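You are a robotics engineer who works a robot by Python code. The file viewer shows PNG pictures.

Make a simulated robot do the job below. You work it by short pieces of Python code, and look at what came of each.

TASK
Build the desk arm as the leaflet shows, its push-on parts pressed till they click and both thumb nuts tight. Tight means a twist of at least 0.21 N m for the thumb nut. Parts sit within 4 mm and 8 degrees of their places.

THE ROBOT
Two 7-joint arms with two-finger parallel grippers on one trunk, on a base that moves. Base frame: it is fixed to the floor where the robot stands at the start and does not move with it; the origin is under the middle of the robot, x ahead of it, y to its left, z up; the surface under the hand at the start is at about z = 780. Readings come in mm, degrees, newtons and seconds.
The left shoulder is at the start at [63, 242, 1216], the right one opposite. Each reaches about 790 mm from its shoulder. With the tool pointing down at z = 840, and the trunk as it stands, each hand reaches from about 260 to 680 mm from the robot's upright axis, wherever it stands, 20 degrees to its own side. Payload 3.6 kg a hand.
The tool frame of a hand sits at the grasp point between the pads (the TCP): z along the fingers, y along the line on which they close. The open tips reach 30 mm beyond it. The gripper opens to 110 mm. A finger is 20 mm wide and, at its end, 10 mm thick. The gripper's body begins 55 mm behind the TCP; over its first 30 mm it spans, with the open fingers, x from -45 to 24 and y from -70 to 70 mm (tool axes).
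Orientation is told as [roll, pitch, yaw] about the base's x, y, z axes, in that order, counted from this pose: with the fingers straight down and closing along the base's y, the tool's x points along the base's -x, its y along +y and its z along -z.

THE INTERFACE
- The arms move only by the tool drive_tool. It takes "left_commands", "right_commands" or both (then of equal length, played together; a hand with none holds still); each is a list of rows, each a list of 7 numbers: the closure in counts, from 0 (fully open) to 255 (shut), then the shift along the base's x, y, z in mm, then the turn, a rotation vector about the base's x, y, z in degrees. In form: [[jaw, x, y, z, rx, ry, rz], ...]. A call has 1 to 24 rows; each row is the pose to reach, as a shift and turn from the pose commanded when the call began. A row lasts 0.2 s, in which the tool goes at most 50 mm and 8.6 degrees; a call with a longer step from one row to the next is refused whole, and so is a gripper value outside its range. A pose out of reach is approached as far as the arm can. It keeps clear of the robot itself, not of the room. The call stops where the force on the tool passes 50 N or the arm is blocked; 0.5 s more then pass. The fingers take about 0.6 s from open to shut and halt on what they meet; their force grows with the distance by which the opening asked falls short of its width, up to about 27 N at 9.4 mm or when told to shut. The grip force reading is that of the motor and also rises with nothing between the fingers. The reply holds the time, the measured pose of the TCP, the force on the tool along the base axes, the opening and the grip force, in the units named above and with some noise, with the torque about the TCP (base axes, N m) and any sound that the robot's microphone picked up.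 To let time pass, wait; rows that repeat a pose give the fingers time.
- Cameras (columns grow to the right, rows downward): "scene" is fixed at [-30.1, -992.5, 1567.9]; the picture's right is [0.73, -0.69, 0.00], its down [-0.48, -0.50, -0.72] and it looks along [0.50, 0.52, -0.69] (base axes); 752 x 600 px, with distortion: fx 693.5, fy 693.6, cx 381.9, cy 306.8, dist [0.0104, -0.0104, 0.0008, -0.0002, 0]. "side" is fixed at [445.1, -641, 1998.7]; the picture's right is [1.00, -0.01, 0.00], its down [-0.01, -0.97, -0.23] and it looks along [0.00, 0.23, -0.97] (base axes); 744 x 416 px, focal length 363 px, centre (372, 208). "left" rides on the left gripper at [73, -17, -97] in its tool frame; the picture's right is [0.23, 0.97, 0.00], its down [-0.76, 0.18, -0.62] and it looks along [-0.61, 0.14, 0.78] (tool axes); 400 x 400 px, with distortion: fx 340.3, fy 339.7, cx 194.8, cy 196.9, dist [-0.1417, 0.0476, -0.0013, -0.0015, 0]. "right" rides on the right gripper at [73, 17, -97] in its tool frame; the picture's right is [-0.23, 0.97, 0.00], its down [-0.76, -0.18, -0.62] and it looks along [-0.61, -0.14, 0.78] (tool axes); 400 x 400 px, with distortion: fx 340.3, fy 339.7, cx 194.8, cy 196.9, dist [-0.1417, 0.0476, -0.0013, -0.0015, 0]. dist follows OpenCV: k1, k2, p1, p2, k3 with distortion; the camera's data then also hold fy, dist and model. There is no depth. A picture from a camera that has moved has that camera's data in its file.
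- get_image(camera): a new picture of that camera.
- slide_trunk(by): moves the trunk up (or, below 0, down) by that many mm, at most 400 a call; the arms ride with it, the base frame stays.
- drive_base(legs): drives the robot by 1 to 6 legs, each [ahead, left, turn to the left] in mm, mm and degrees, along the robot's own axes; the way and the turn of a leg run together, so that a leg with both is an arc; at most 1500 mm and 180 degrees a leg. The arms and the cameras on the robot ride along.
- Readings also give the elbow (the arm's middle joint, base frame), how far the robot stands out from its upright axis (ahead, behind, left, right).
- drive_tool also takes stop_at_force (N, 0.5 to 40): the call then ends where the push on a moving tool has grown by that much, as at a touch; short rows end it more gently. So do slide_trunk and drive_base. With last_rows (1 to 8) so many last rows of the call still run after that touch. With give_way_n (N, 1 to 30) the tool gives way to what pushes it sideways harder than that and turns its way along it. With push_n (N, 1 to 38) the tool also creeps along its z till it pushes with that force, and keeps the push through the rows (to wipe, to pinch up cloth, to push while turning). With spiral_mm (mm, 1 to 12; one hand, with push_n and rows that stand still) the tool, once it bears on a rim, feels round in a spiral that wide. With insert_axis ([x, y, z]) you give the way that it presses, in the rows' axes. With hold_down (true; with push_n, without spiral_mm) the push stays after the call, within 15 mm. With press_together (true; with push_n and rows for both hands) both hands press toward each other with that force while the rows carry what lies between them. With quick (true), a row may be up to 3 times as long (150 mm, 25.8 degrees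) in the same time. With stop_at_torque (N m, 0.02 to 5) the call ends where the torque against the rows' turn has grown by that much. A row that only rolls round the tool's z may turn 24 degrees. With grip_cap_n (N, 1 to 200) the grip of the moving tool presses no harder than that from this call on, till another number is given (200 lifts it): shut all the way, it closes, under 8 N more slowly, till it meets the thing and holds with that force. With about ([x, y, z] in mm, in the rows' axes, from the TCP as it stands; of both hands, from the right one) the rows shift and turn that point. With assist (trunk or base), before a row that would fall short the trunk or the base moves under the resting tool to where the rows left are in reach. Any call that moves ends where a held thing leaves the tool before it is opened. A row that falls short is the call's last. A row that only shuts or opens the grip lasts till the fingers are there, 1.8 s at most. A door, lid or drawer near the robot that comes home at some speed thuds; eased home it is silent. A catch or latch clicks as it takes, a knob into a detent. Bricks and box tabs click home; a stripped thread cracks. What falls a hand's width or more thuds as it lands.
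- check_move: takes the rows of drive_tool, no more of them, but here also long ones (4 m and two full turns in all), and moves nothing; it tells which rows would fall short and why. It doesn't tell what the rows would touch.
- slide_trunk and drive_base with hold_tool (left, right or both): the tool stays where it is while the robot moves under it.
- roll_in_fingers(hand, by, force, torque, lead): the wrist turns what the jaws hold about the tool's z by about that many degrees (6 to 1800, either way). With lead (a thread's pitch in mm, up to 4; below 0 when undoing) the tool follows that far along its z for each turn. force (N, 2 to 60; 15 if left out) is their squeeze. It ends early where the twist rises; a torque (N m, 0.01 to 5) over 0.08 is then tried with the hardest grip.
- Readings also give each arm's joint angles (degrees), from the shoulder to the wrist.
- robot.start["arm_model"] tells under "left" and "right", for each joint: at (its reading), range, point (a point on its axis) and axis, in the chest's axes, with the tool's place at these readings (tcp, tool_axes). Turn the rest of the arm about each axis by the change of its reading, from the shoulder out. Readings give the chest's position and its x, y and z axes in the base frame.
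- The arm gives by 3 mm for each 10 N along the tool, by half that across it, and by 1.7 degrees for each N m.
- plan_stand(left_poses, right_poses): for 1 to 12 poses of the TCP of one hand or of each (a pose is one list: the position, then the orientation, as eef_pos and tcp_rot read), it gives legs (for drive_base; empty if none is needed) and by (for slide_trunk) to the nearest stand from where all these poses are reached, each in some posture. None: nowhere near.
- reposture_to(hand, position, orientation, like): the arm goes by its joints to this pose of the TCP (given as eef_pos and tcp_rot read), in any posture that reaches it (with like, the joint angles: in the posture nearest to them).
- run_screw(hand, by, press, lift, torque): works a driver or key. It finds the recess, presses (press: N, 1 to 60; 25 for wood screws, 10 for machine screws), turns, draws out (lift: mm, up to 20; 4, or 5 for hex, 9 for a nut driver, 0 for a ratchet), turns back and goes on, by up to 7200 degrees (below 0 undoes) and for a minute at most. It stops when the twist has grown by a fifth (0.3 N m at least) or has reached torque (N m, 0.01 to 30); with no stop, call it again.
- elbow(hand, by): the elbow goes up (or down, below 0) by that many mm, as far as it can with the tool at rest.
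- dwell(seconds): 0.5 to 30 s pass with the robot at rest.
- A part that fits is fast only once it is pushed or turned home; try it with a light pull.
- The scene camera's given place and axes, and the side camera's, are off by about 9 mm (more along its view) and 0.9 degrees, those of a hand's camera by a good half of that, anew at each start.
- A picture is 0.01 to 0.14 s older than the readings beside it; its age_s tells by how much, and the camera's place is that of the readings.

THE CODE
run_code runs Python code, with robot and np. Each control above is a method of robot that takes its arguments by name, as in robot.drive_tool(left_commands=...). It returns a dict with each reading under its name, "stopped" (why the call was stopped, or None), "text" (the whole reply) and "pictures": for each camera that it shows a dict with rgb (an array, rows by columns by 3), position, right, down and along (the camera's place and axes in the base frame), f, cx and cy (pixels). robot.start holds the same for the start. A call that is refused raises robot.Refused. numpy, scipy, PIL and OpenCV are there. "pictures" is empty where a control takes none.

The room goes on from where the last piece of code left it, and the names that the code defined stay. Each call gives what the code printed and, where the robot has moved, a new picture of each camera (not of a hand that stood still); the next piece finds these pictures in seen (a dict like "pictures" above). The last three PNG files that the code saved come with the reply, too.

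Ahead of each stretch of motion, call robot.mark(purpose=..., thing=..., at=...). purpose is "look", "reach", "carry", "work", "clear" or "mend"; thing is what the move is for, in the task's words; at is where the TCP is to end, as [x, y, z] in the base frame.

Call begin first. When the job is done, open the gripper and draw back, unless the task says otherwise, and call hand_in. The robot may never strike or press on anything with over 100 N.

Request:
begin()

```text
The code runs in /workdir/runs/start0.
time_s: 0.0
left_eef_pos: [473.9, -26.4, 1233.8]
left_tcp_rot: [0.0, 0.0, 0.1]
left_contact_force: [0.4, -0.5, -0.2]
left_ft_torque: [0.01, -0.01, 0.02]
left_width: 110.2
left_grasp_force: 0.0
left_joint angles: [125.0, 1.9, -91.9, 67.1, 159.8, -124.2, 110.3]
left_elbow: [341.5, 220.6, 1362.1]
right_eef_pos: [326.2, -466.9, 1233.8]
right_tcp_rot: [-0.2, 0.0, -0.1]
right_contact_force: [-0.8, -0.8, 0.4]
right_ft_torque: [0.0, 0.0, -0.02]
right_width: 110.4
right_grasp_force: 0.0
right_joint angles: [22.9, 130.3, -8.7, 107.3, 163.9, -106.8, 41.7]
right_elbow: [36.1, -481.1, 1413.6]
trunk travel left (down, up): [-331.0, 432.0]
robot x, y, heading: [-0.8, 3.1, 0.1]
stands out: [530.0, 270.0, 299.0, 552.0]
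chest position: [44.7, 1.4, 1217.9]
chest axes: [[0.9926, 0.0, -0.1213], [0.0, 1.0, 0.0002], [0.1213, -0.0002, 0.9926]]
at 0 s; pictures: scene, right, left, side
```

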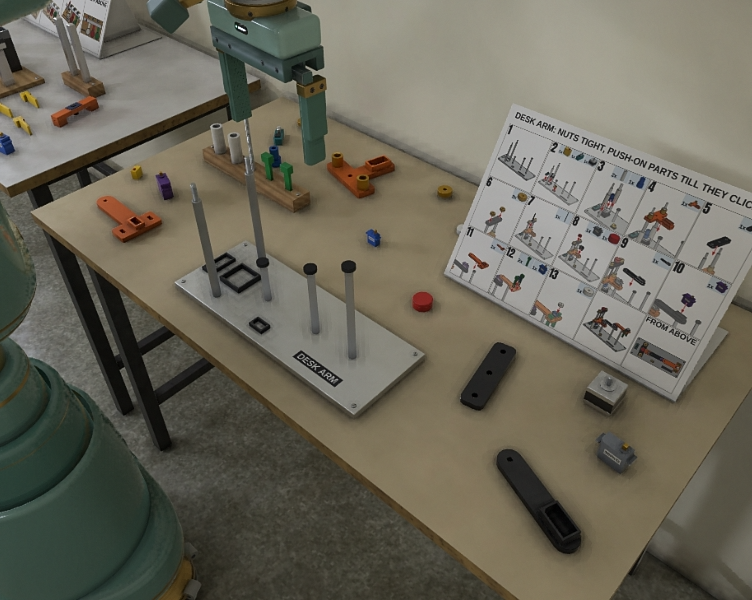

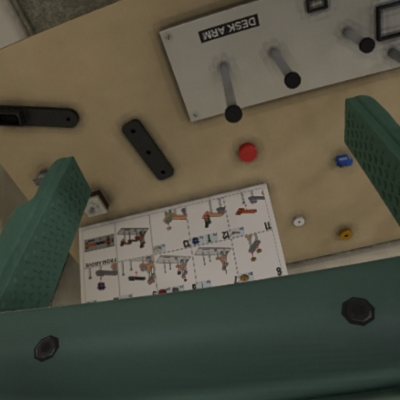

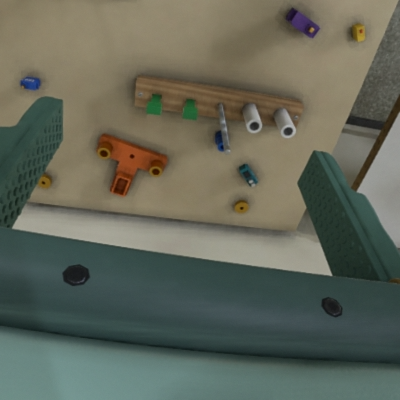

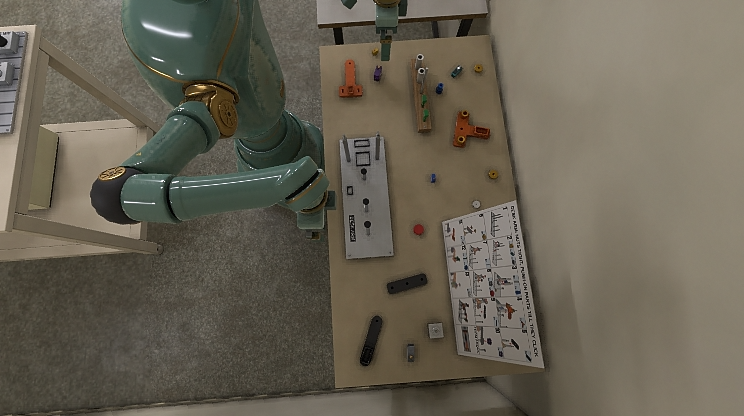

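```python
from PIL import Image
import cv2
print(robot.start.keys())
P=robot.start['pictures']
for k,v in P.items():
    print(k,{a:b for a,b in v.items() if a!='rgb'})
def crop(img,box,s,name):
    im=Image.fromarray(img).crop(box)
    im=im.resize((int(im.width*s),int(im.height*s)),Image.LANCZOS); im.save(name); return im
crop(P['scene']['rgb'],(430,90,752,410),4,'a.png')
crop(P['scene']['rgb'],(80,90,470,430),3.5,'b.png')
crop(P['side']['rgb'],(310,20,560,400),4,'c.png')
print(robot.start['arm_model'])
```

```text
dict_keys(['stopped', 'text', 'time_s', 'left_eef_pos', 'left_tcp_rot', 'left_contact_force', 'left_ft_torque', 'left_width', 'left_grasp_force', 'left_joint angles', 'left_elbow', 'right_eef_pos', 'right_tcp_rot', 'right_contact_force', 'right_ft_torque', 'right_width', 'right_grasp_force', 'right_joint angles', 'right_elbow', 'trunk travel left (down, up)', 'robot x, y, heading', 'stands out', 'chest position', 'chest axes', 'pictures', 'arm_model'])
scene {'position': array([ -30.1, -992.5, 1567.9]), 'right': array([ 0.7256, -0.6881,  0.    ]), 'down': array([-0.4753, -0.5012, -0.7231]), 'along': array([ 0.4976,  0.5247, -0.6907]), 'f': 693.5, 'cx': 381.9, 'cy': 306.8, 'fy': 693.6, 'dist': array([ 0.0104, -0.0104,  0.0008, -0.0002,  0.    ]), 'model': 'radial', 'age_s': 0.035}
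right {'position': array([ 253. , -449.2, 1331. ]), 'right': array([ 0.2288,  0.9734, -0.0016]), 'down': array([ 0.7611, -0.1779,  0.6237]), 'along': array([ 0.6068, -0.144 , -0.7817]), 'f': 340.3, 'cx': 194.8, 'cy': 196.9, 'fy': 339.7, 'dist': array([-0.1417,  0.0476, -0.0013, -0.0015,  0.    ]), 'model': 'radial', 'age_s': 0.018}
left {'position': array([ 400.5,  -42.5, 1330.5]), 'right': array([-2.274e-01,  9.739e-01, -8.000e-04]), 'down': array([0.7618, 0.1783, 0.6227]), 'along': array([ 0.6066,  0.141 , -0.7824]), 'f': 340.3, 'cx': 194.8, 'cy': 196.9, 'fy': 339.7, 'dist': array([-0.1417,  0.0476, -0.0013, -0.0015,  0.    ]), 'model': 'radial', 'age_s': 0.039}
side {'position': array([ 445.1, -641. , 1998.7]), 'right': array([ 1.    , -0.0091,  0.    ]), 'down': array([-0.0088, -0.9735, -0.2284]), 'along': array([ 0.0021,  0.2284, -0.9736]), 'f': 363.2, 'cx': 372.0, 'cy': 208.0, 'age_s': 0.034}
{'left': {'at': [125.01, 1.92, -91.9, 67.07, 159.76, -124.15, 110.35], 'range': [[-66.0, 170.0], [-23.0, 147.0], [-147.0, 147.0], [2.0, 144.0], [-164.0, 164.0], [-164.0, 164.0], [-172.0, 172.0]], 'point': [[19.4, 173.9, 0.2], [19.5, 242.0, 0.2], [96.0, 245.1, 53.9], [276.1, 223.3, 179.0], [330.9, 152.0, 214.4], [401.7, -25.6, 256.8], [408.4, -25.6, 202.2]], 'axis': [[0.0, -1.0, 0.0002], [-0.5741, 0.0002, 0.8188], [-0.8183, -0.0336, -0.5738], [0.5729, 0.0329, -0.819], [-0.3616, 0.9068, -0.2165], [-0.8667, 0.301, 0.3978], [-0.1214, 0.0003, 0.9926]], 'slides': [False, False, False, False, False, False, False], 'tcp': [424.8, -25.6, 68.2], 'tool_axes': [[-0.9926, -0.0004, -0.1214], [-0.0003, 1.0, -0.0003], [0.1214, -0.0003, -0.9926]]}, 'right': {'at': [22.91, 130.34, -8.72, 107.34, 163.86, -106.84, 41.7], 'range': [[-66.0, 170.0], [-23.0, 147.0], [-147.0, 147.0], [2.0, 144.0], [-164.0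, 164.0], [-164.0, 164.0], [-172.0, 172.0]], 'point': [[19.4, -173.4, 0.2], [19.4, -241.4, 0.3], [-4.2, -312.8, 56.1], [-31.4, -482.1, 194.5], [60.8, -491.8, 221.6], [254.2, -465.7, 238.9], [260.9, -465.8, 184.3]], 'axis': [[0.0, -1.0, 0.0002], [-0.921, -0.0001, -0.3896], [-0.2523, -0.762, 0.5964], [-0.1539, 0.64, 0.7528], [0.9871, 0.1334, 0.0884], [0.6323, -0.6478, -0.425], [0.1225, -0.0015, -0.9925]], 'slides': [False, False, False, False, False, False, False], 'tcp': [277.4, -466.0, 50.4], 'tool_axes': [[-0.9925, 0.0009, -0.1225], [0.0011, 1.0, -0.0014], [0.1225, -0.0015, -0.9925]]}}
at 0 s; pictures: a.png, b.png, c.png
```

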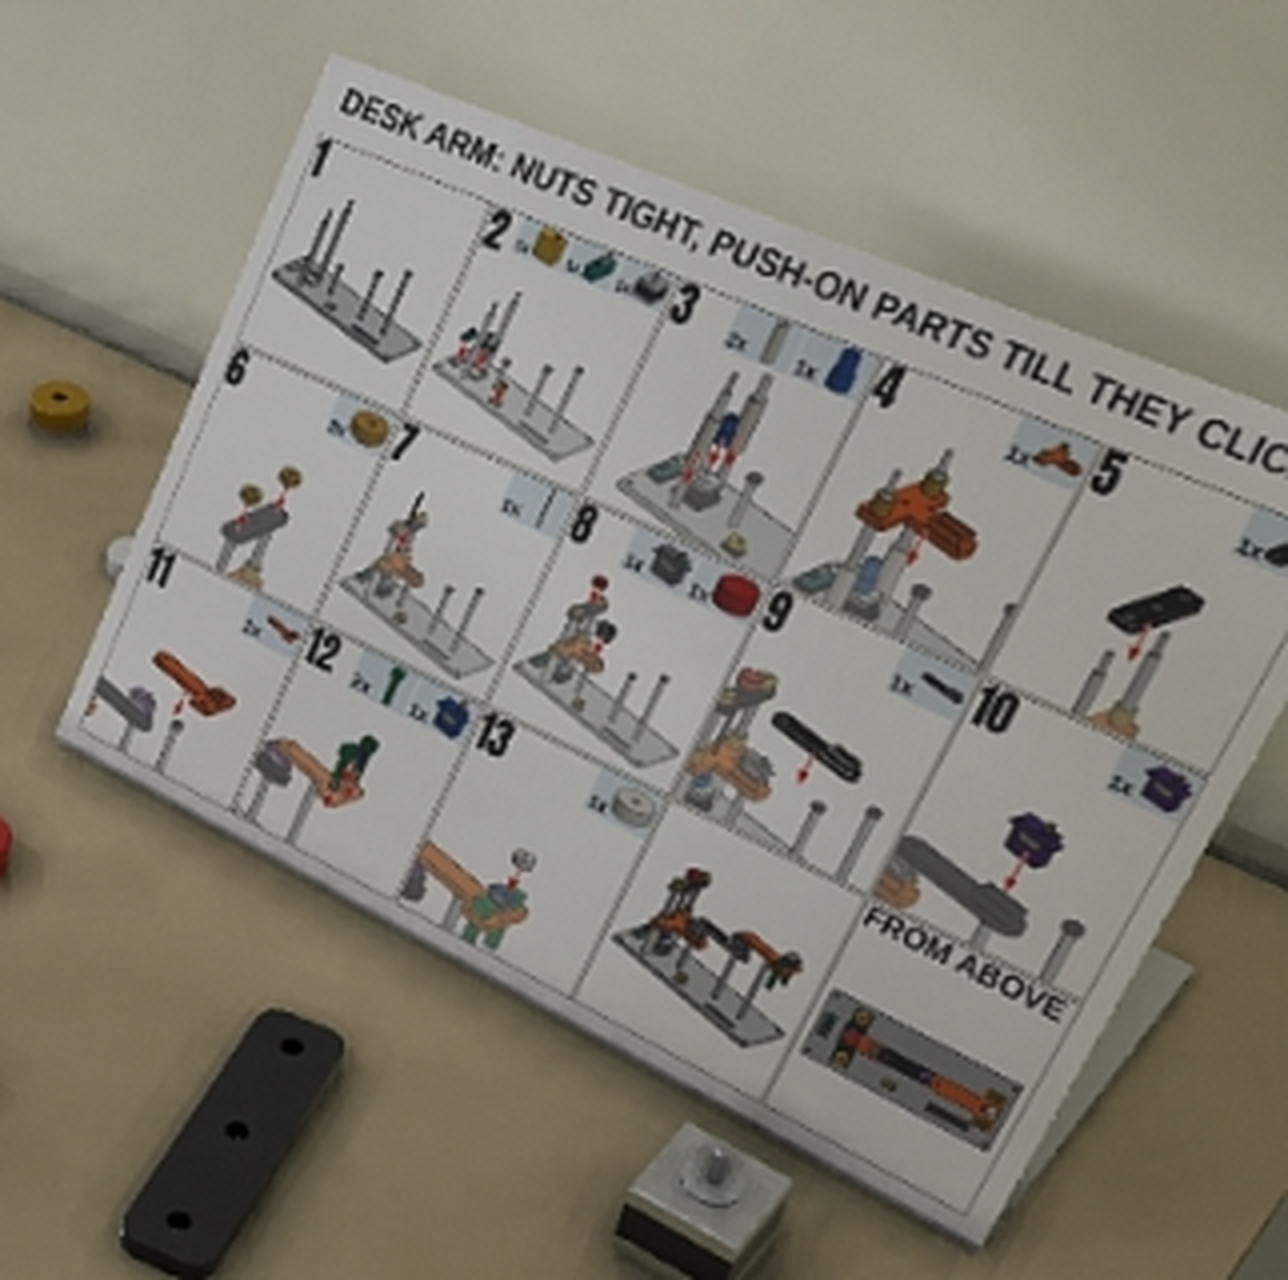

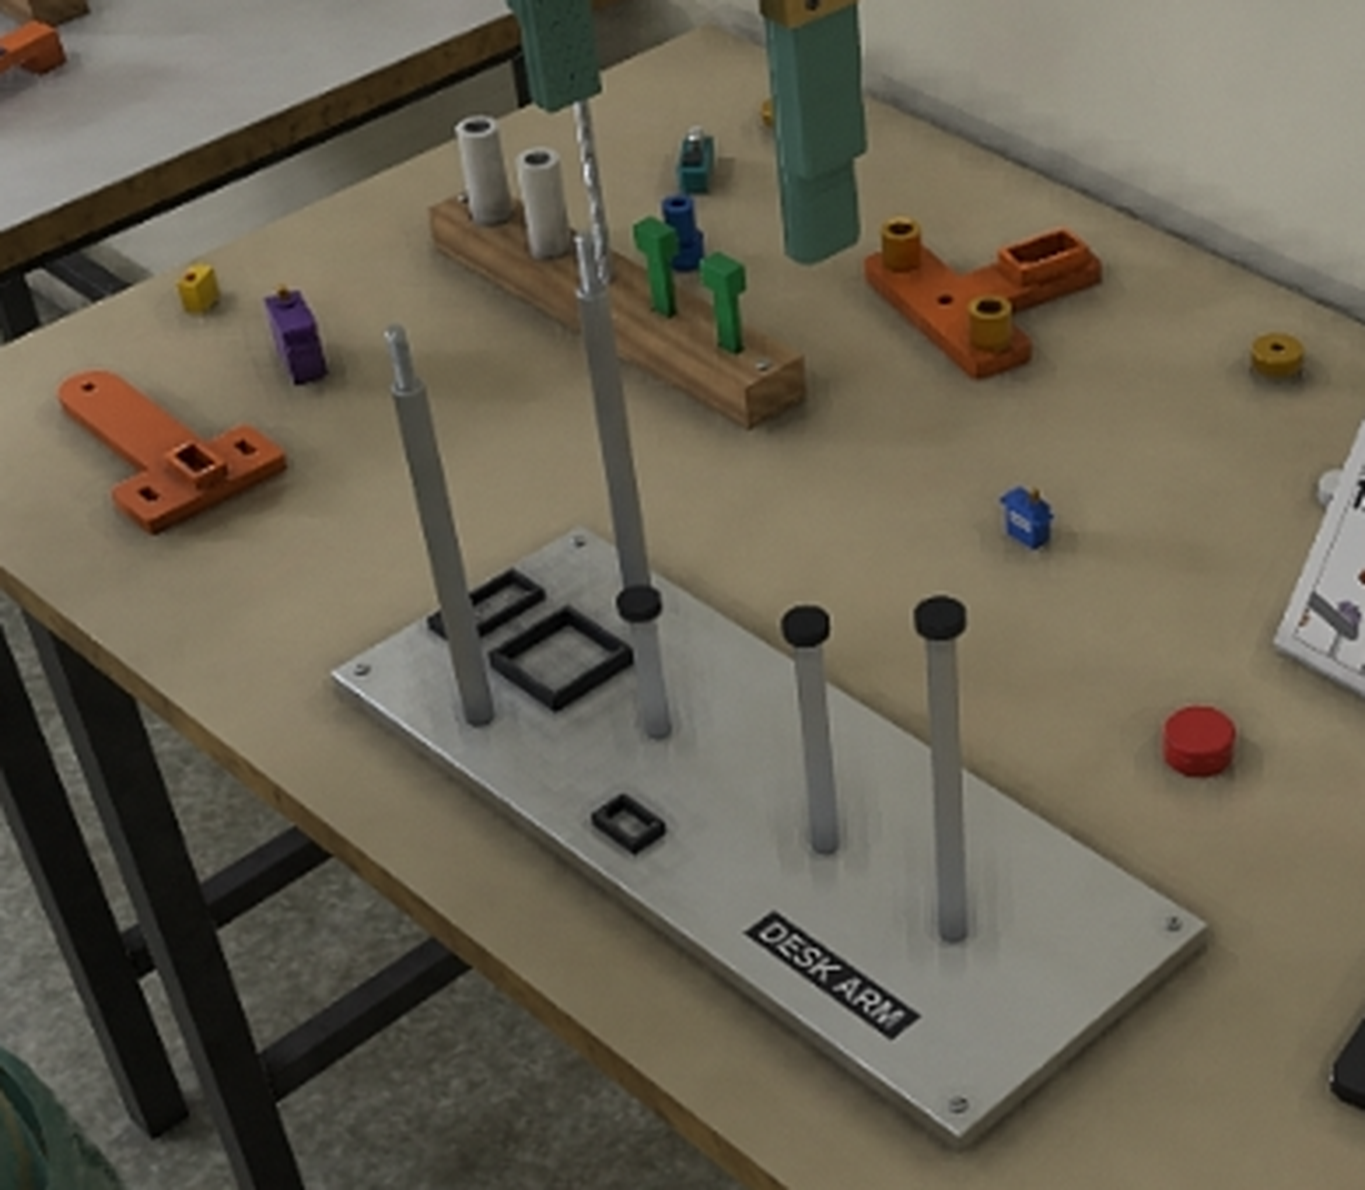

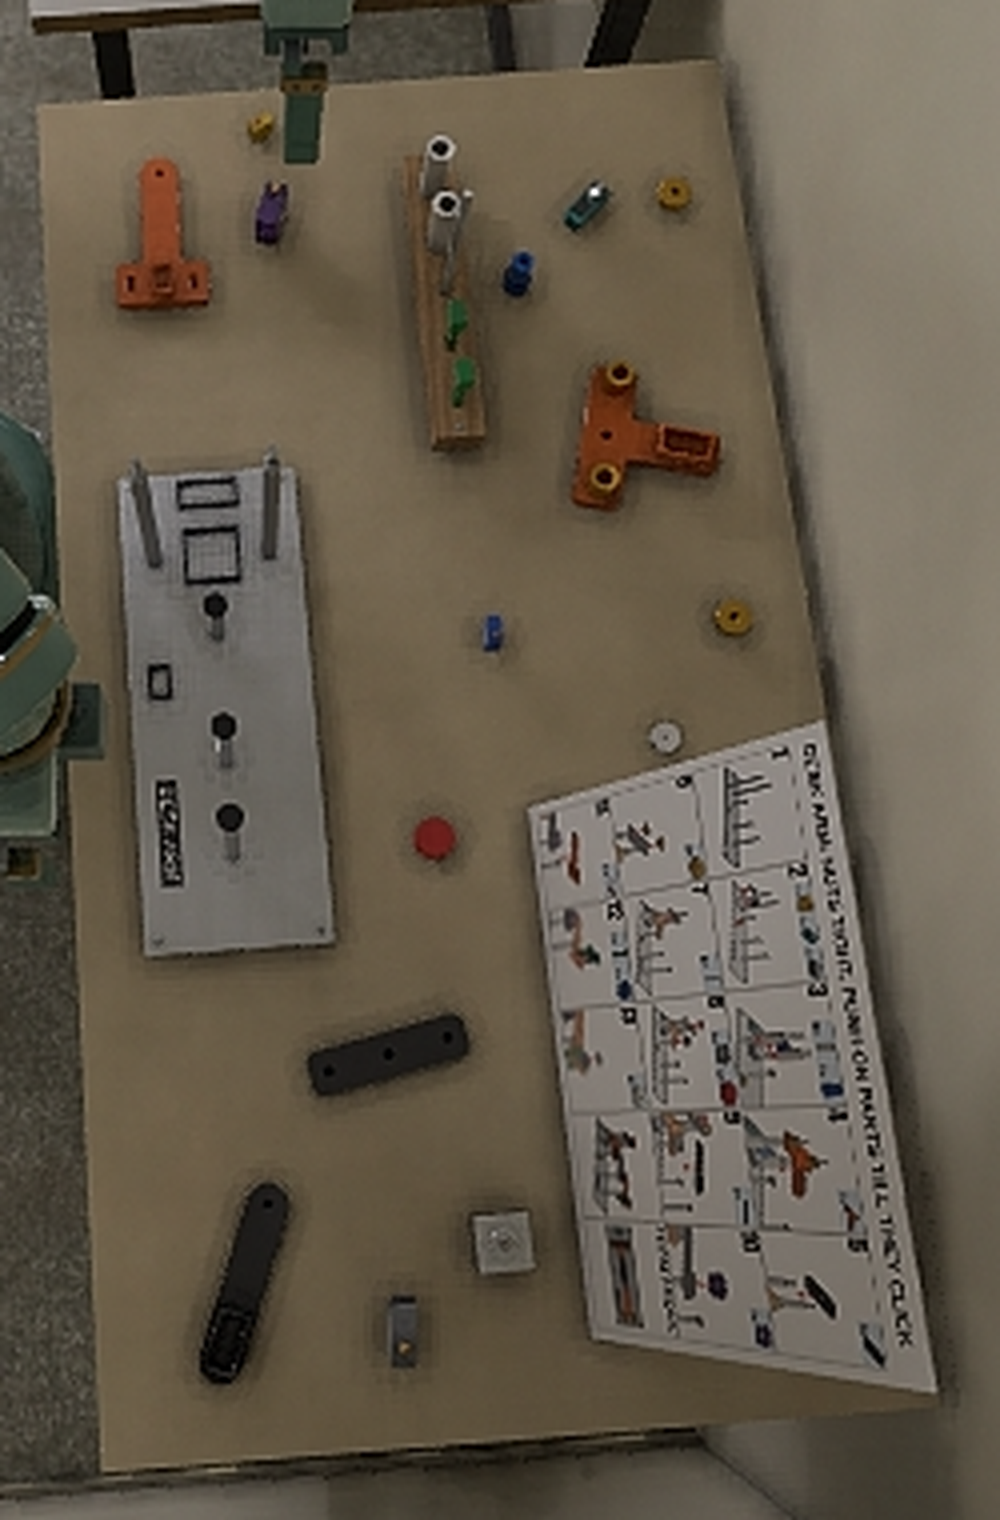

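```python
import time
from scipy.spatial.transform import Rotation as Rot
def grab(cam,n=6):
    ps=[robot.get_image(camera=cam)['pictures'][cam] for i in range(n)]
    p=dict(ps[-1]); p['rgb']=np.mean([q['rgb'].astype(np.float32) for q in ps],0).round().astype(np.uint8)
    return p
t=time.time()
S0={c:grab(c,10) for c in ['scene','side','left','right']}
print(time.time()-t)
def Kd(p):
    K=np.array([[p['f'],0,p['cx']],[0,p.get('fy',p['f']),p['cy']],[0,0,1.]])
    d=np.array(p.get('dist',np.zeros(5)),float)
    return K,d
def Rc(p): 
    R=np.array([p['right'],p['down'],p['along']],float)
    u,s,vt=np.linalg.svd(R); return u@vt
def proj(p,X):
    X=np.atleast_2d(np.array(X,float)); K,d=Kd(p)
    Y=(X-p['position'])@Rc(p).T
    return cv2.projectPoints(Y,np.zeros(3),np.zeros(3),K,d)[0].reshape(-1,2)
def ray(p,uv):
    K,d=Kd(p)
    n=cv2.undistortPointsIter(np.array(uv,float).reshape(-1,1,2),K,d,None,None,(cv2.TERM_CRITERIA_COUNT|cv2.TERM_CRITERIA_EPS,50,1e-9)).reshape(-1,2)
    v=np.c_[n,np.ones(len(n))]@Rc(p)
    return v/np.linalg.norm(v,axis=1,keepdims=True)
def onz(p,uv,z):
    v=ray(p,uv); o=np.array(p['position']); 
    return o+v*((z-o[2])/v[:,2:3])
def tri(obs):
    A=np.zeros((3,3));b=np.zeros(3)
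    for p,uv in obs:
        v=ray(p,uv)[0];M=np.eye(3)-np.outer(v,v);A+=M;b+=M@p['position']
    X=np.linalg.solve(A,b)
    return X,[ (proj(p,X)[0]-uv).round(1) for p,uv in obs]
src=np.float32([[430+333/4,90+55/4],[430+1500/4,90+460/4],[430+988/4,90+1237/4],[430+57/4,90+730/4]])
print(tri([(S0['scene'],(513,104)),(S0['side'],(310+823/4,20+720/4))]))
print(tri([(S0['scene'],(677,399)),(S0['side'],(310+593/4,20+1338/4))]))
print(tri([(S0['scene'],(444.3,272.5)),(S0['side'],(310+528/4,20+807/4))]))
crop(S0['scene']['rgb'],(430,90,752,410),4,'a.png')
crop(S0['left']['rgb'],(0,0,400,260),3.5,'b.png')
crop(S0['right']['rgb'],(0,0,400,320),3.5,'c.png')
```

```text
17.56253170967102
(array([ 839.47397551, -390.74607677, 1031.26485549]), [array([3.4, 0.2]), array([-1.3, -1.5])])
(array([ 713.23981206, -828.78071134,  782.50003604]), [array([1.8, 0.2]), array([-0.4, -0.7])])
(array([ 686.43020044, -400.95746405,  769.74928976]), [array([1.9, 0.2]), array([-0.6, -0.7])])
at 0 s; pictures: a.png, b.png, c.png
```

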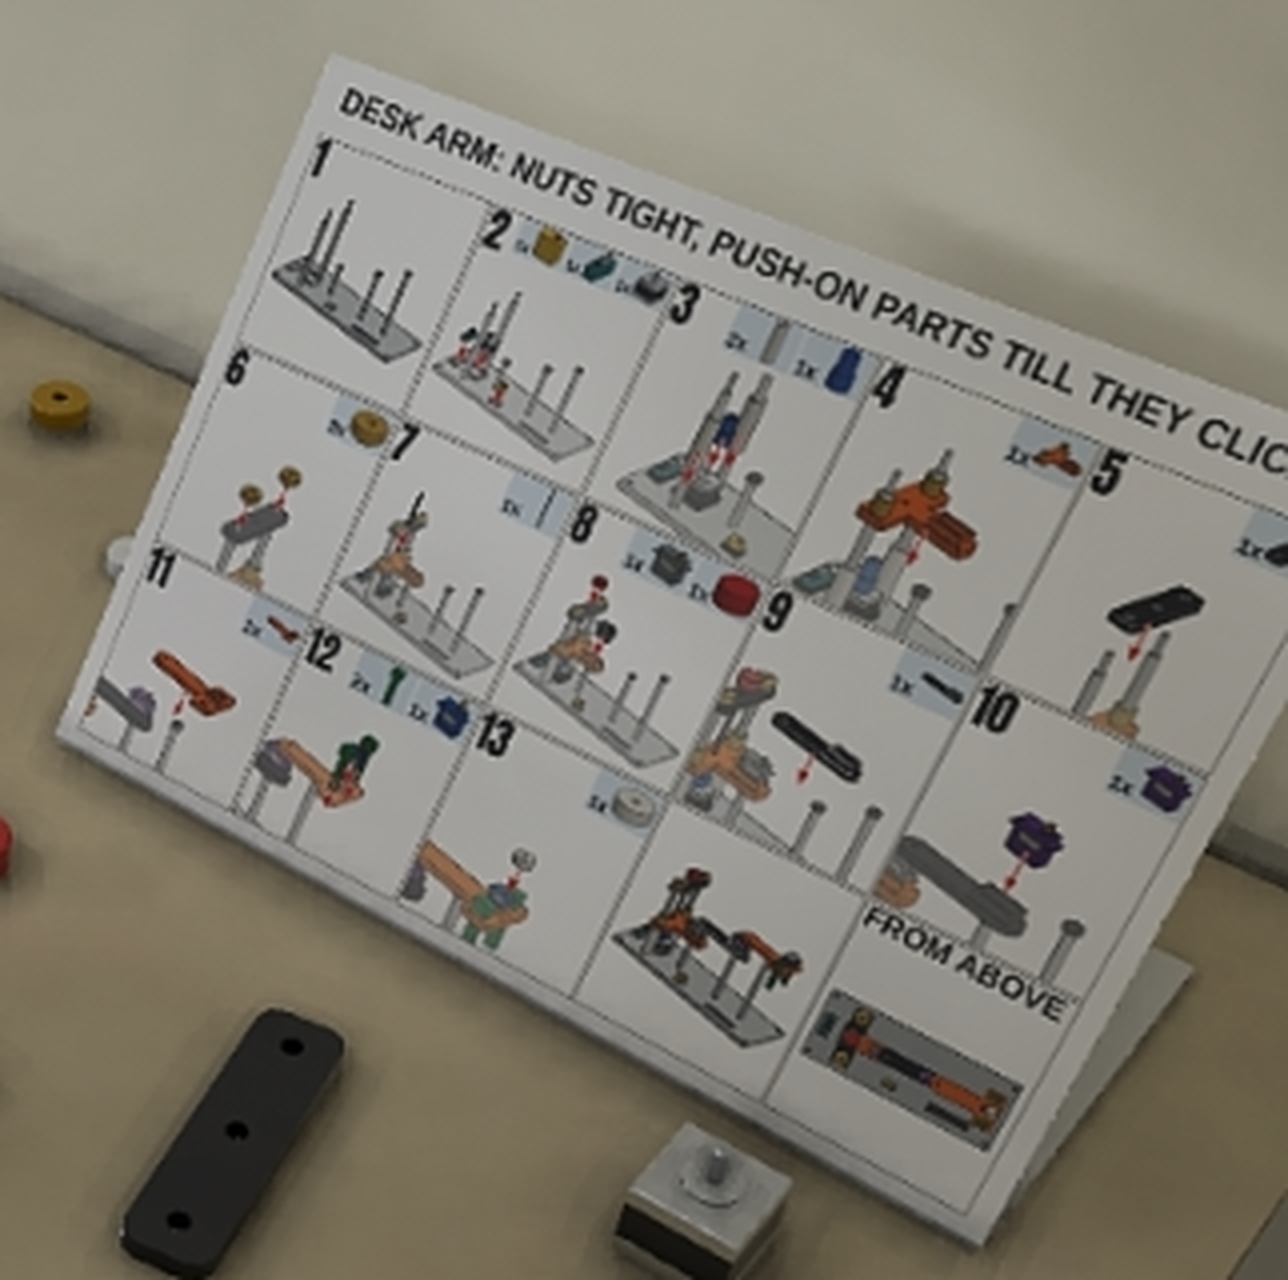

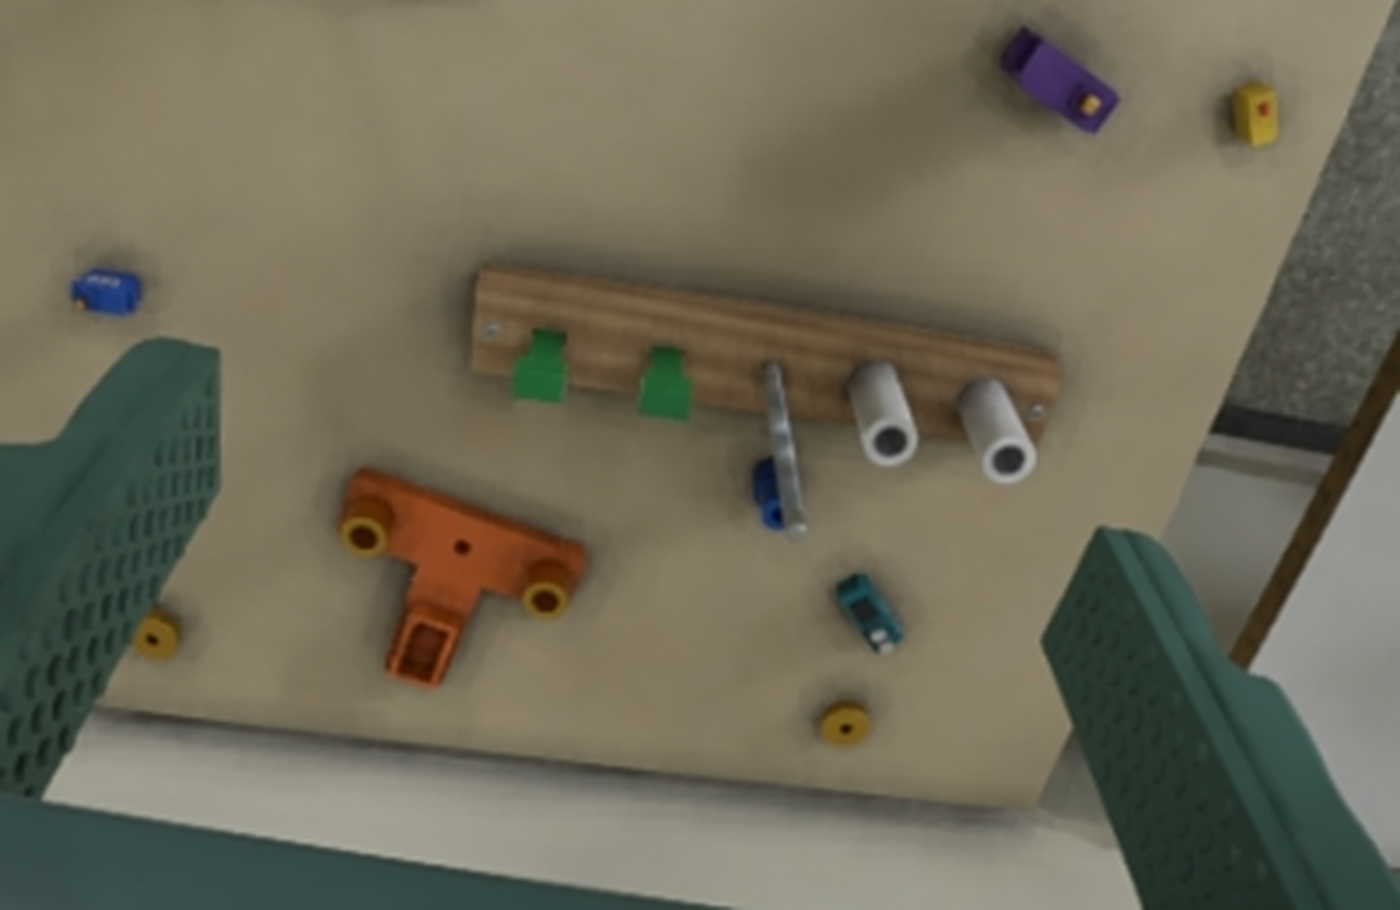

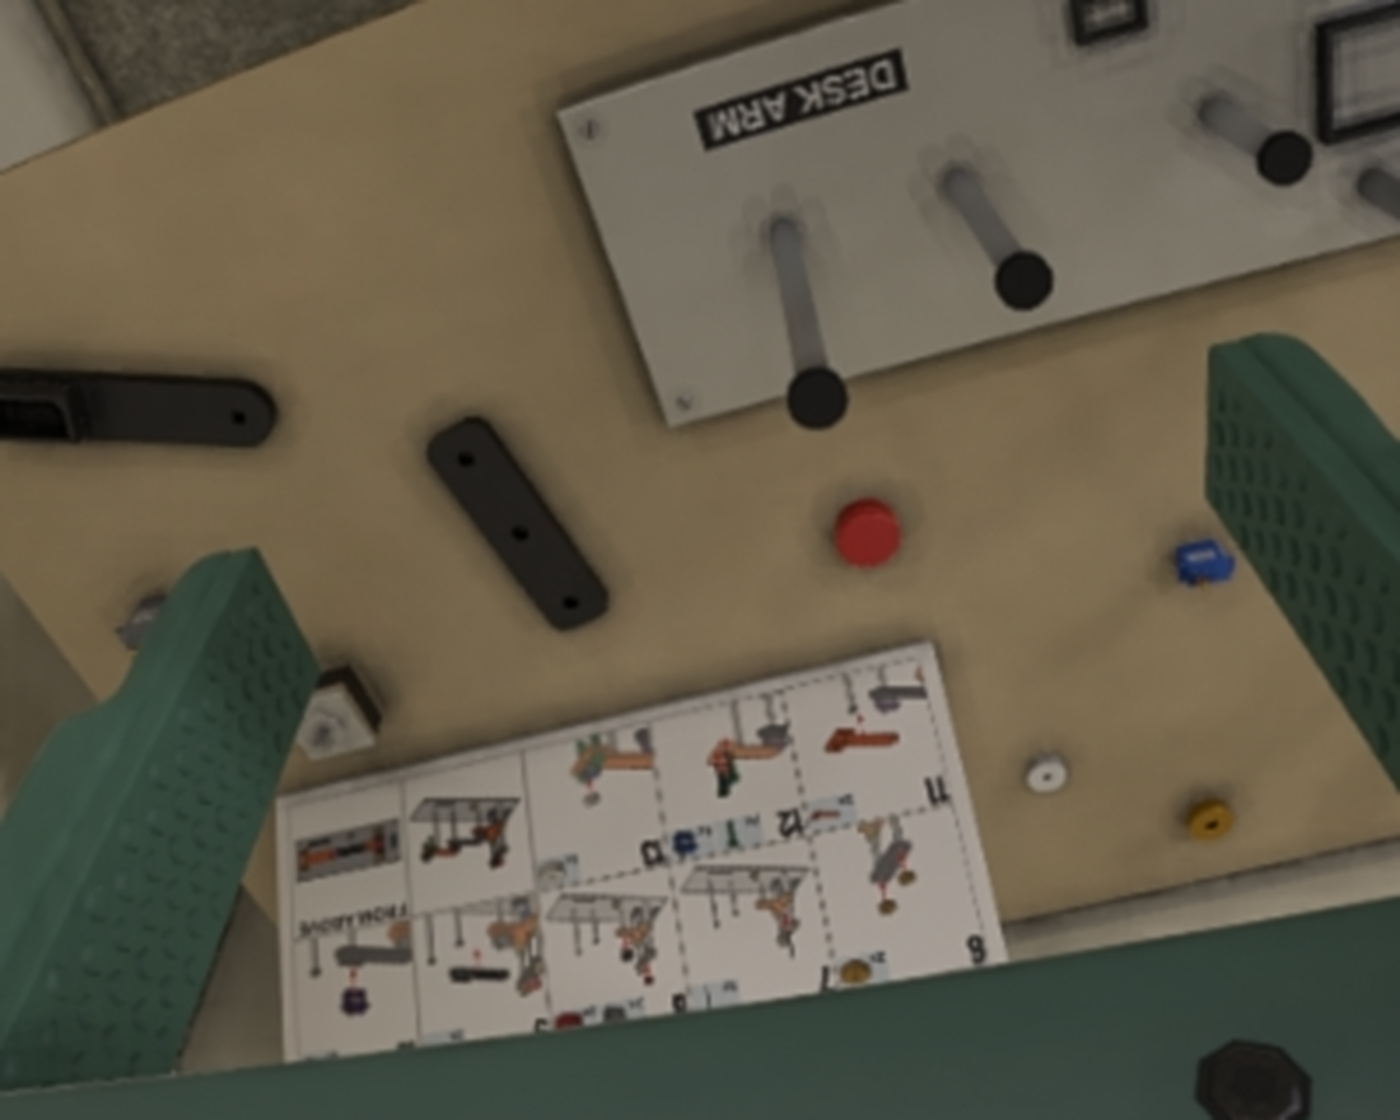

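```python
from PIL import ImageDraw
def gz(p,box,s,name,pts=None,step=10,gain=1.0,gamma=1.0,lines=None,rot=False):
    img=p['rgb'] if isinstance(p,dict) else p
    x0,y0,x1,y1=box
    a=np.clip(((img.astype(np.float32)/255*gain)**gamma)*255,0,255).astype(np.uint8)
    # pixel-centre-true zoom
    W,H=int((x1-x0)*s),int((y1-y0)*s)
    M=np.array([[s,0,-x0*s],[0,s,-y0*s]],float)
    b=cv2.warpAffine(a,M,(W,H),flags=cv2.INTER_CUBIC)
    im=Image.fromarray(b); d=ImageDraw.Draw(im)
    if step:
        for x in range(int(np.ceil(x0/step))*step,int(x1),step):
            d.line([((x-x0)*s,0),((x-x0)*s,8)],fill=(255,255,0)); d.text(((x-x0)*s+2,8),str(x),fill=(255,255,0))
        for y in range(int(np.ceil(y0/step))*step,int(y1),step):
            d.line([(0,(y-y0)*s),(8,(y-y0)*s)],fill=(255,255,0)); d.text((10,(y-y0)*s-5),str(y),fill=(255,255,0))
    if lines is not None:
        for L in lines:
            L=(np.array(L)-[x0,y0])*s
            d.line([tuple(q) for q in L],fill=(0,255,255),width=1)
    if pts is not None:
        for q in pts:
            u,v=(q[0]-x0)*s,(q[1]-y0)*s
            d.line([(u-5,v),(u+5,v)],fill=(255,0,255));d.line([(u,v-5),(u,v+5)],fill=(255,0,255))
    if name: im.save(name)
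    return im
gz(S0['scene'],(160,160,440,430),5,'a.png',gain=1.2)
gz(S0['side'],(325,120,435,270),9,'b.png',gain=1.3)
gz(S0['scene'],(80,100,400,260),5,'c.png',gain=1.2)
```

```text
at 0 s; pictures: a.png, b.png, c.png
```

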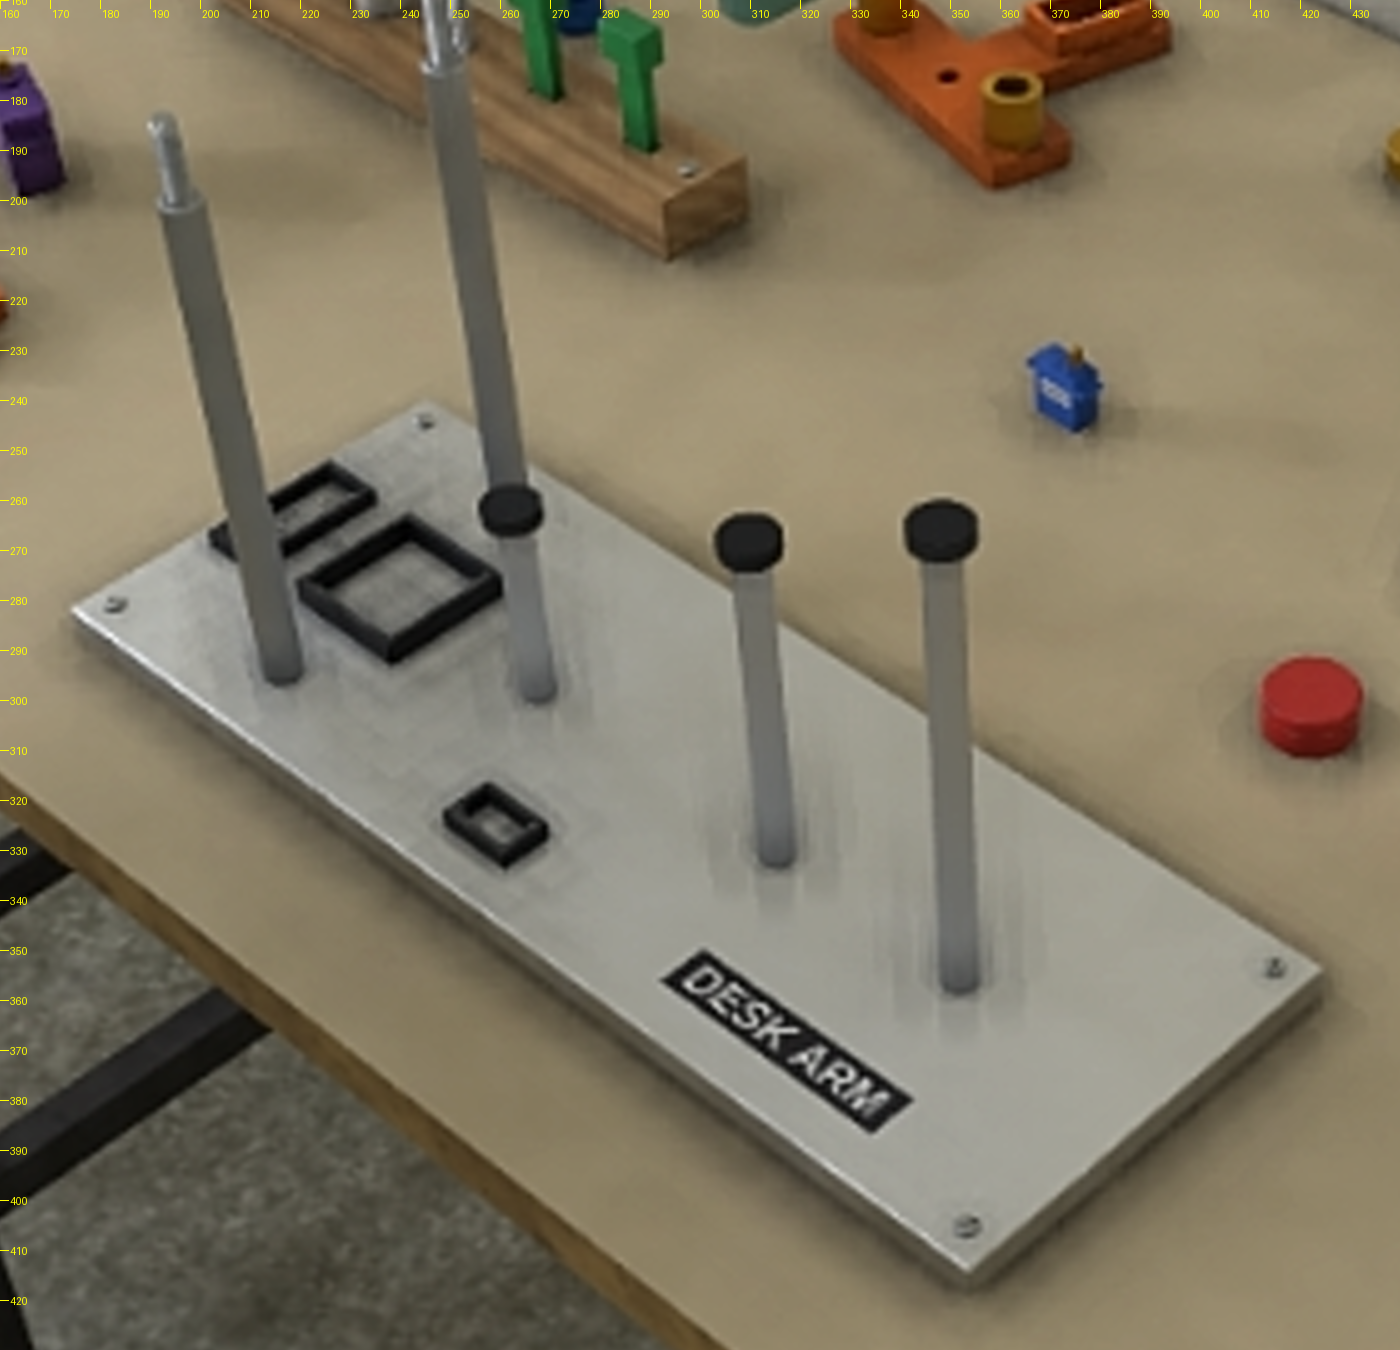

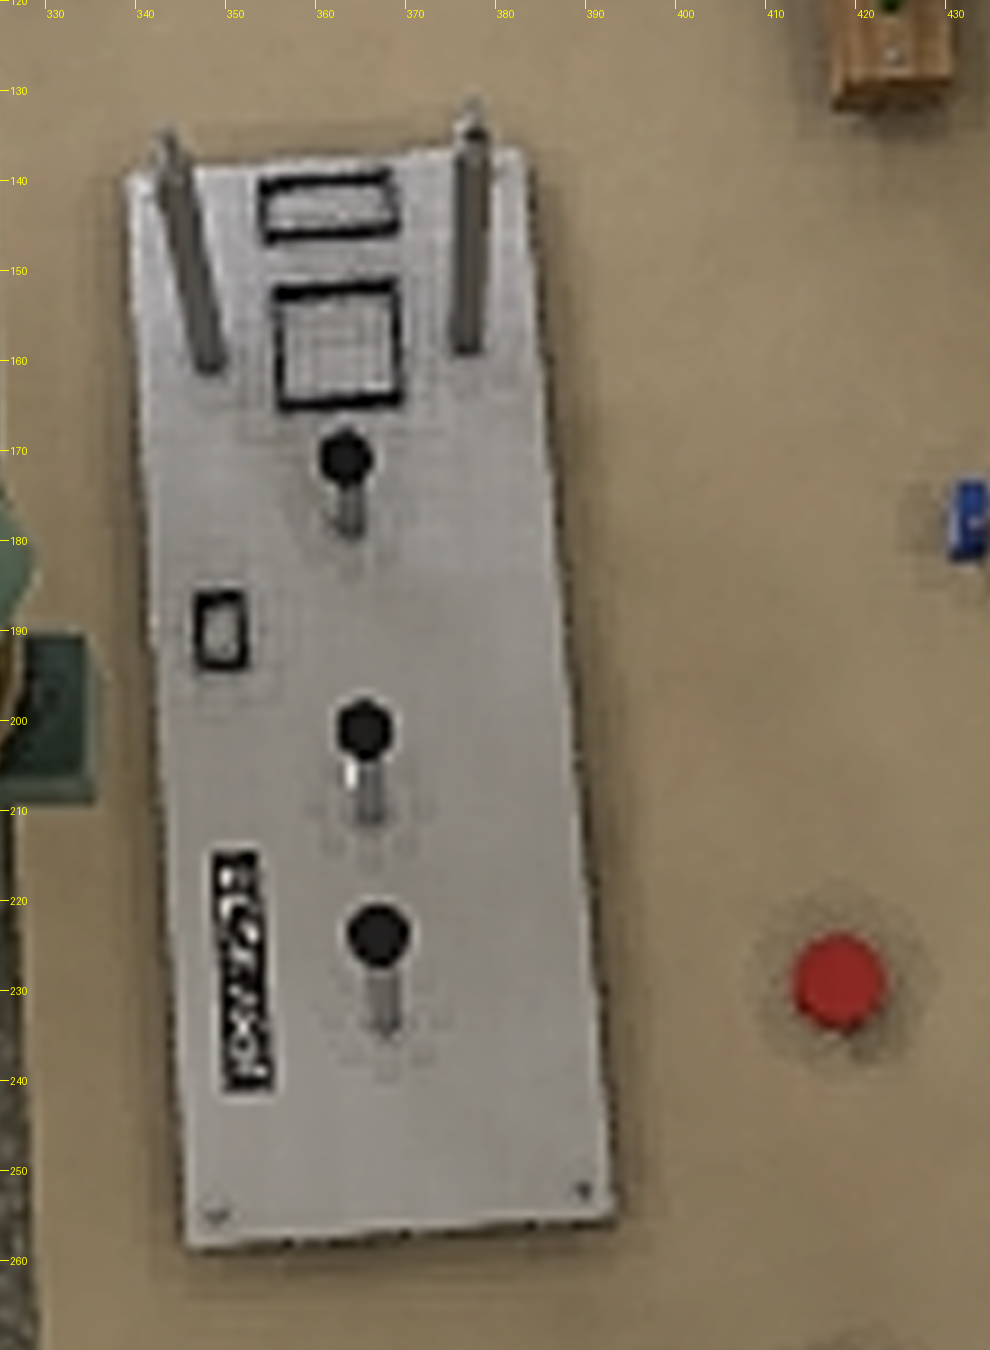

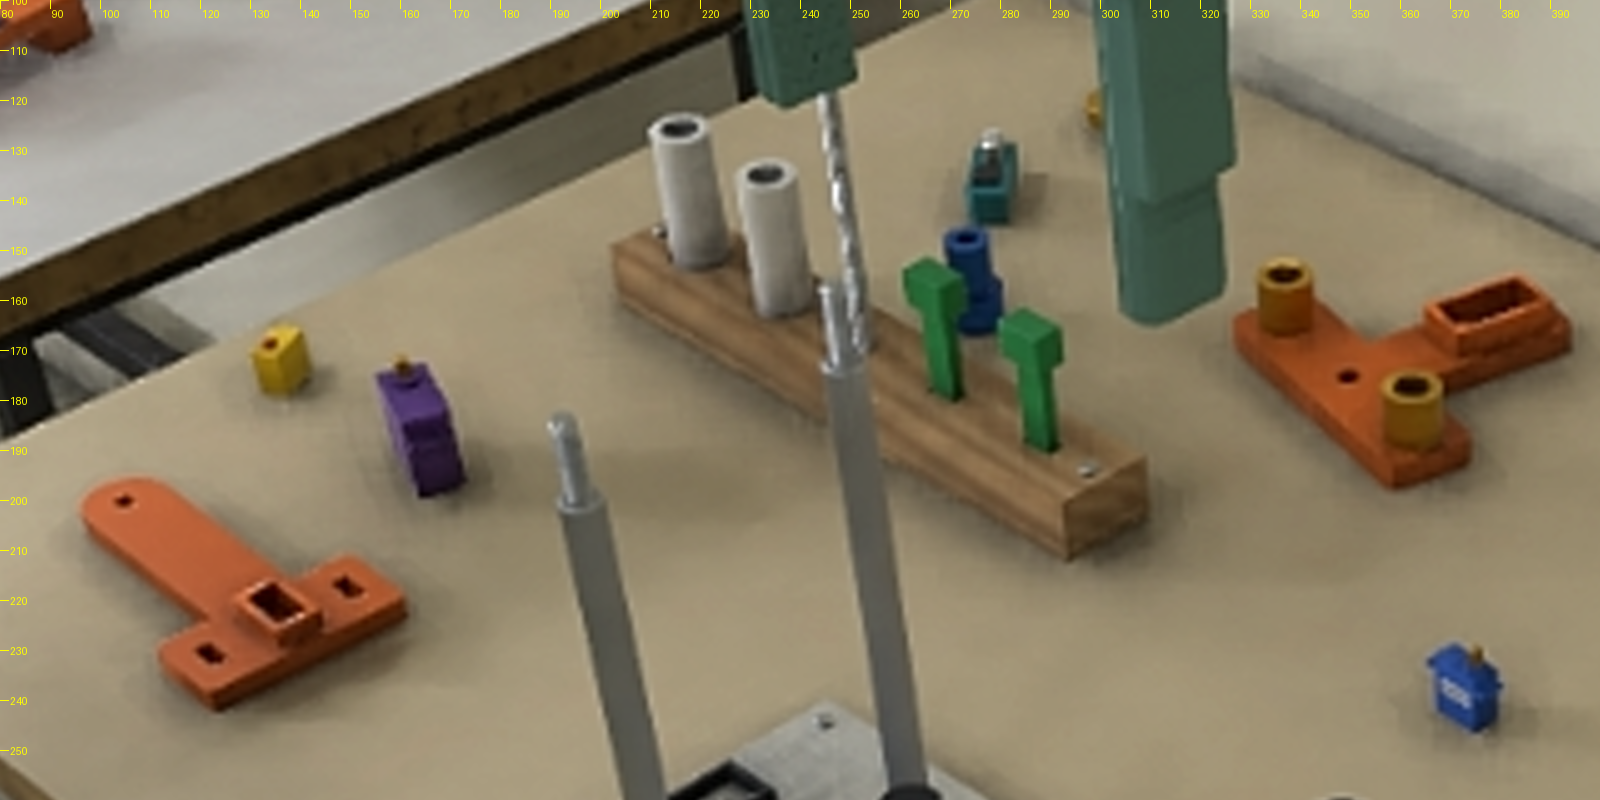

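```python
gz(S0['side'],(325,35,510,220),8,'a.png',gain=1.3)
gz(S0['side'],(335,250,475,390),9,'b.png',gain=1.4,gamma=0.8)
gz(S0['scene'],(440,320,660,570),6,'c.png',gain=1.3,gamma=0.75)
```

```text
at 0 s; pictures: a.png, b.png, c.png
```

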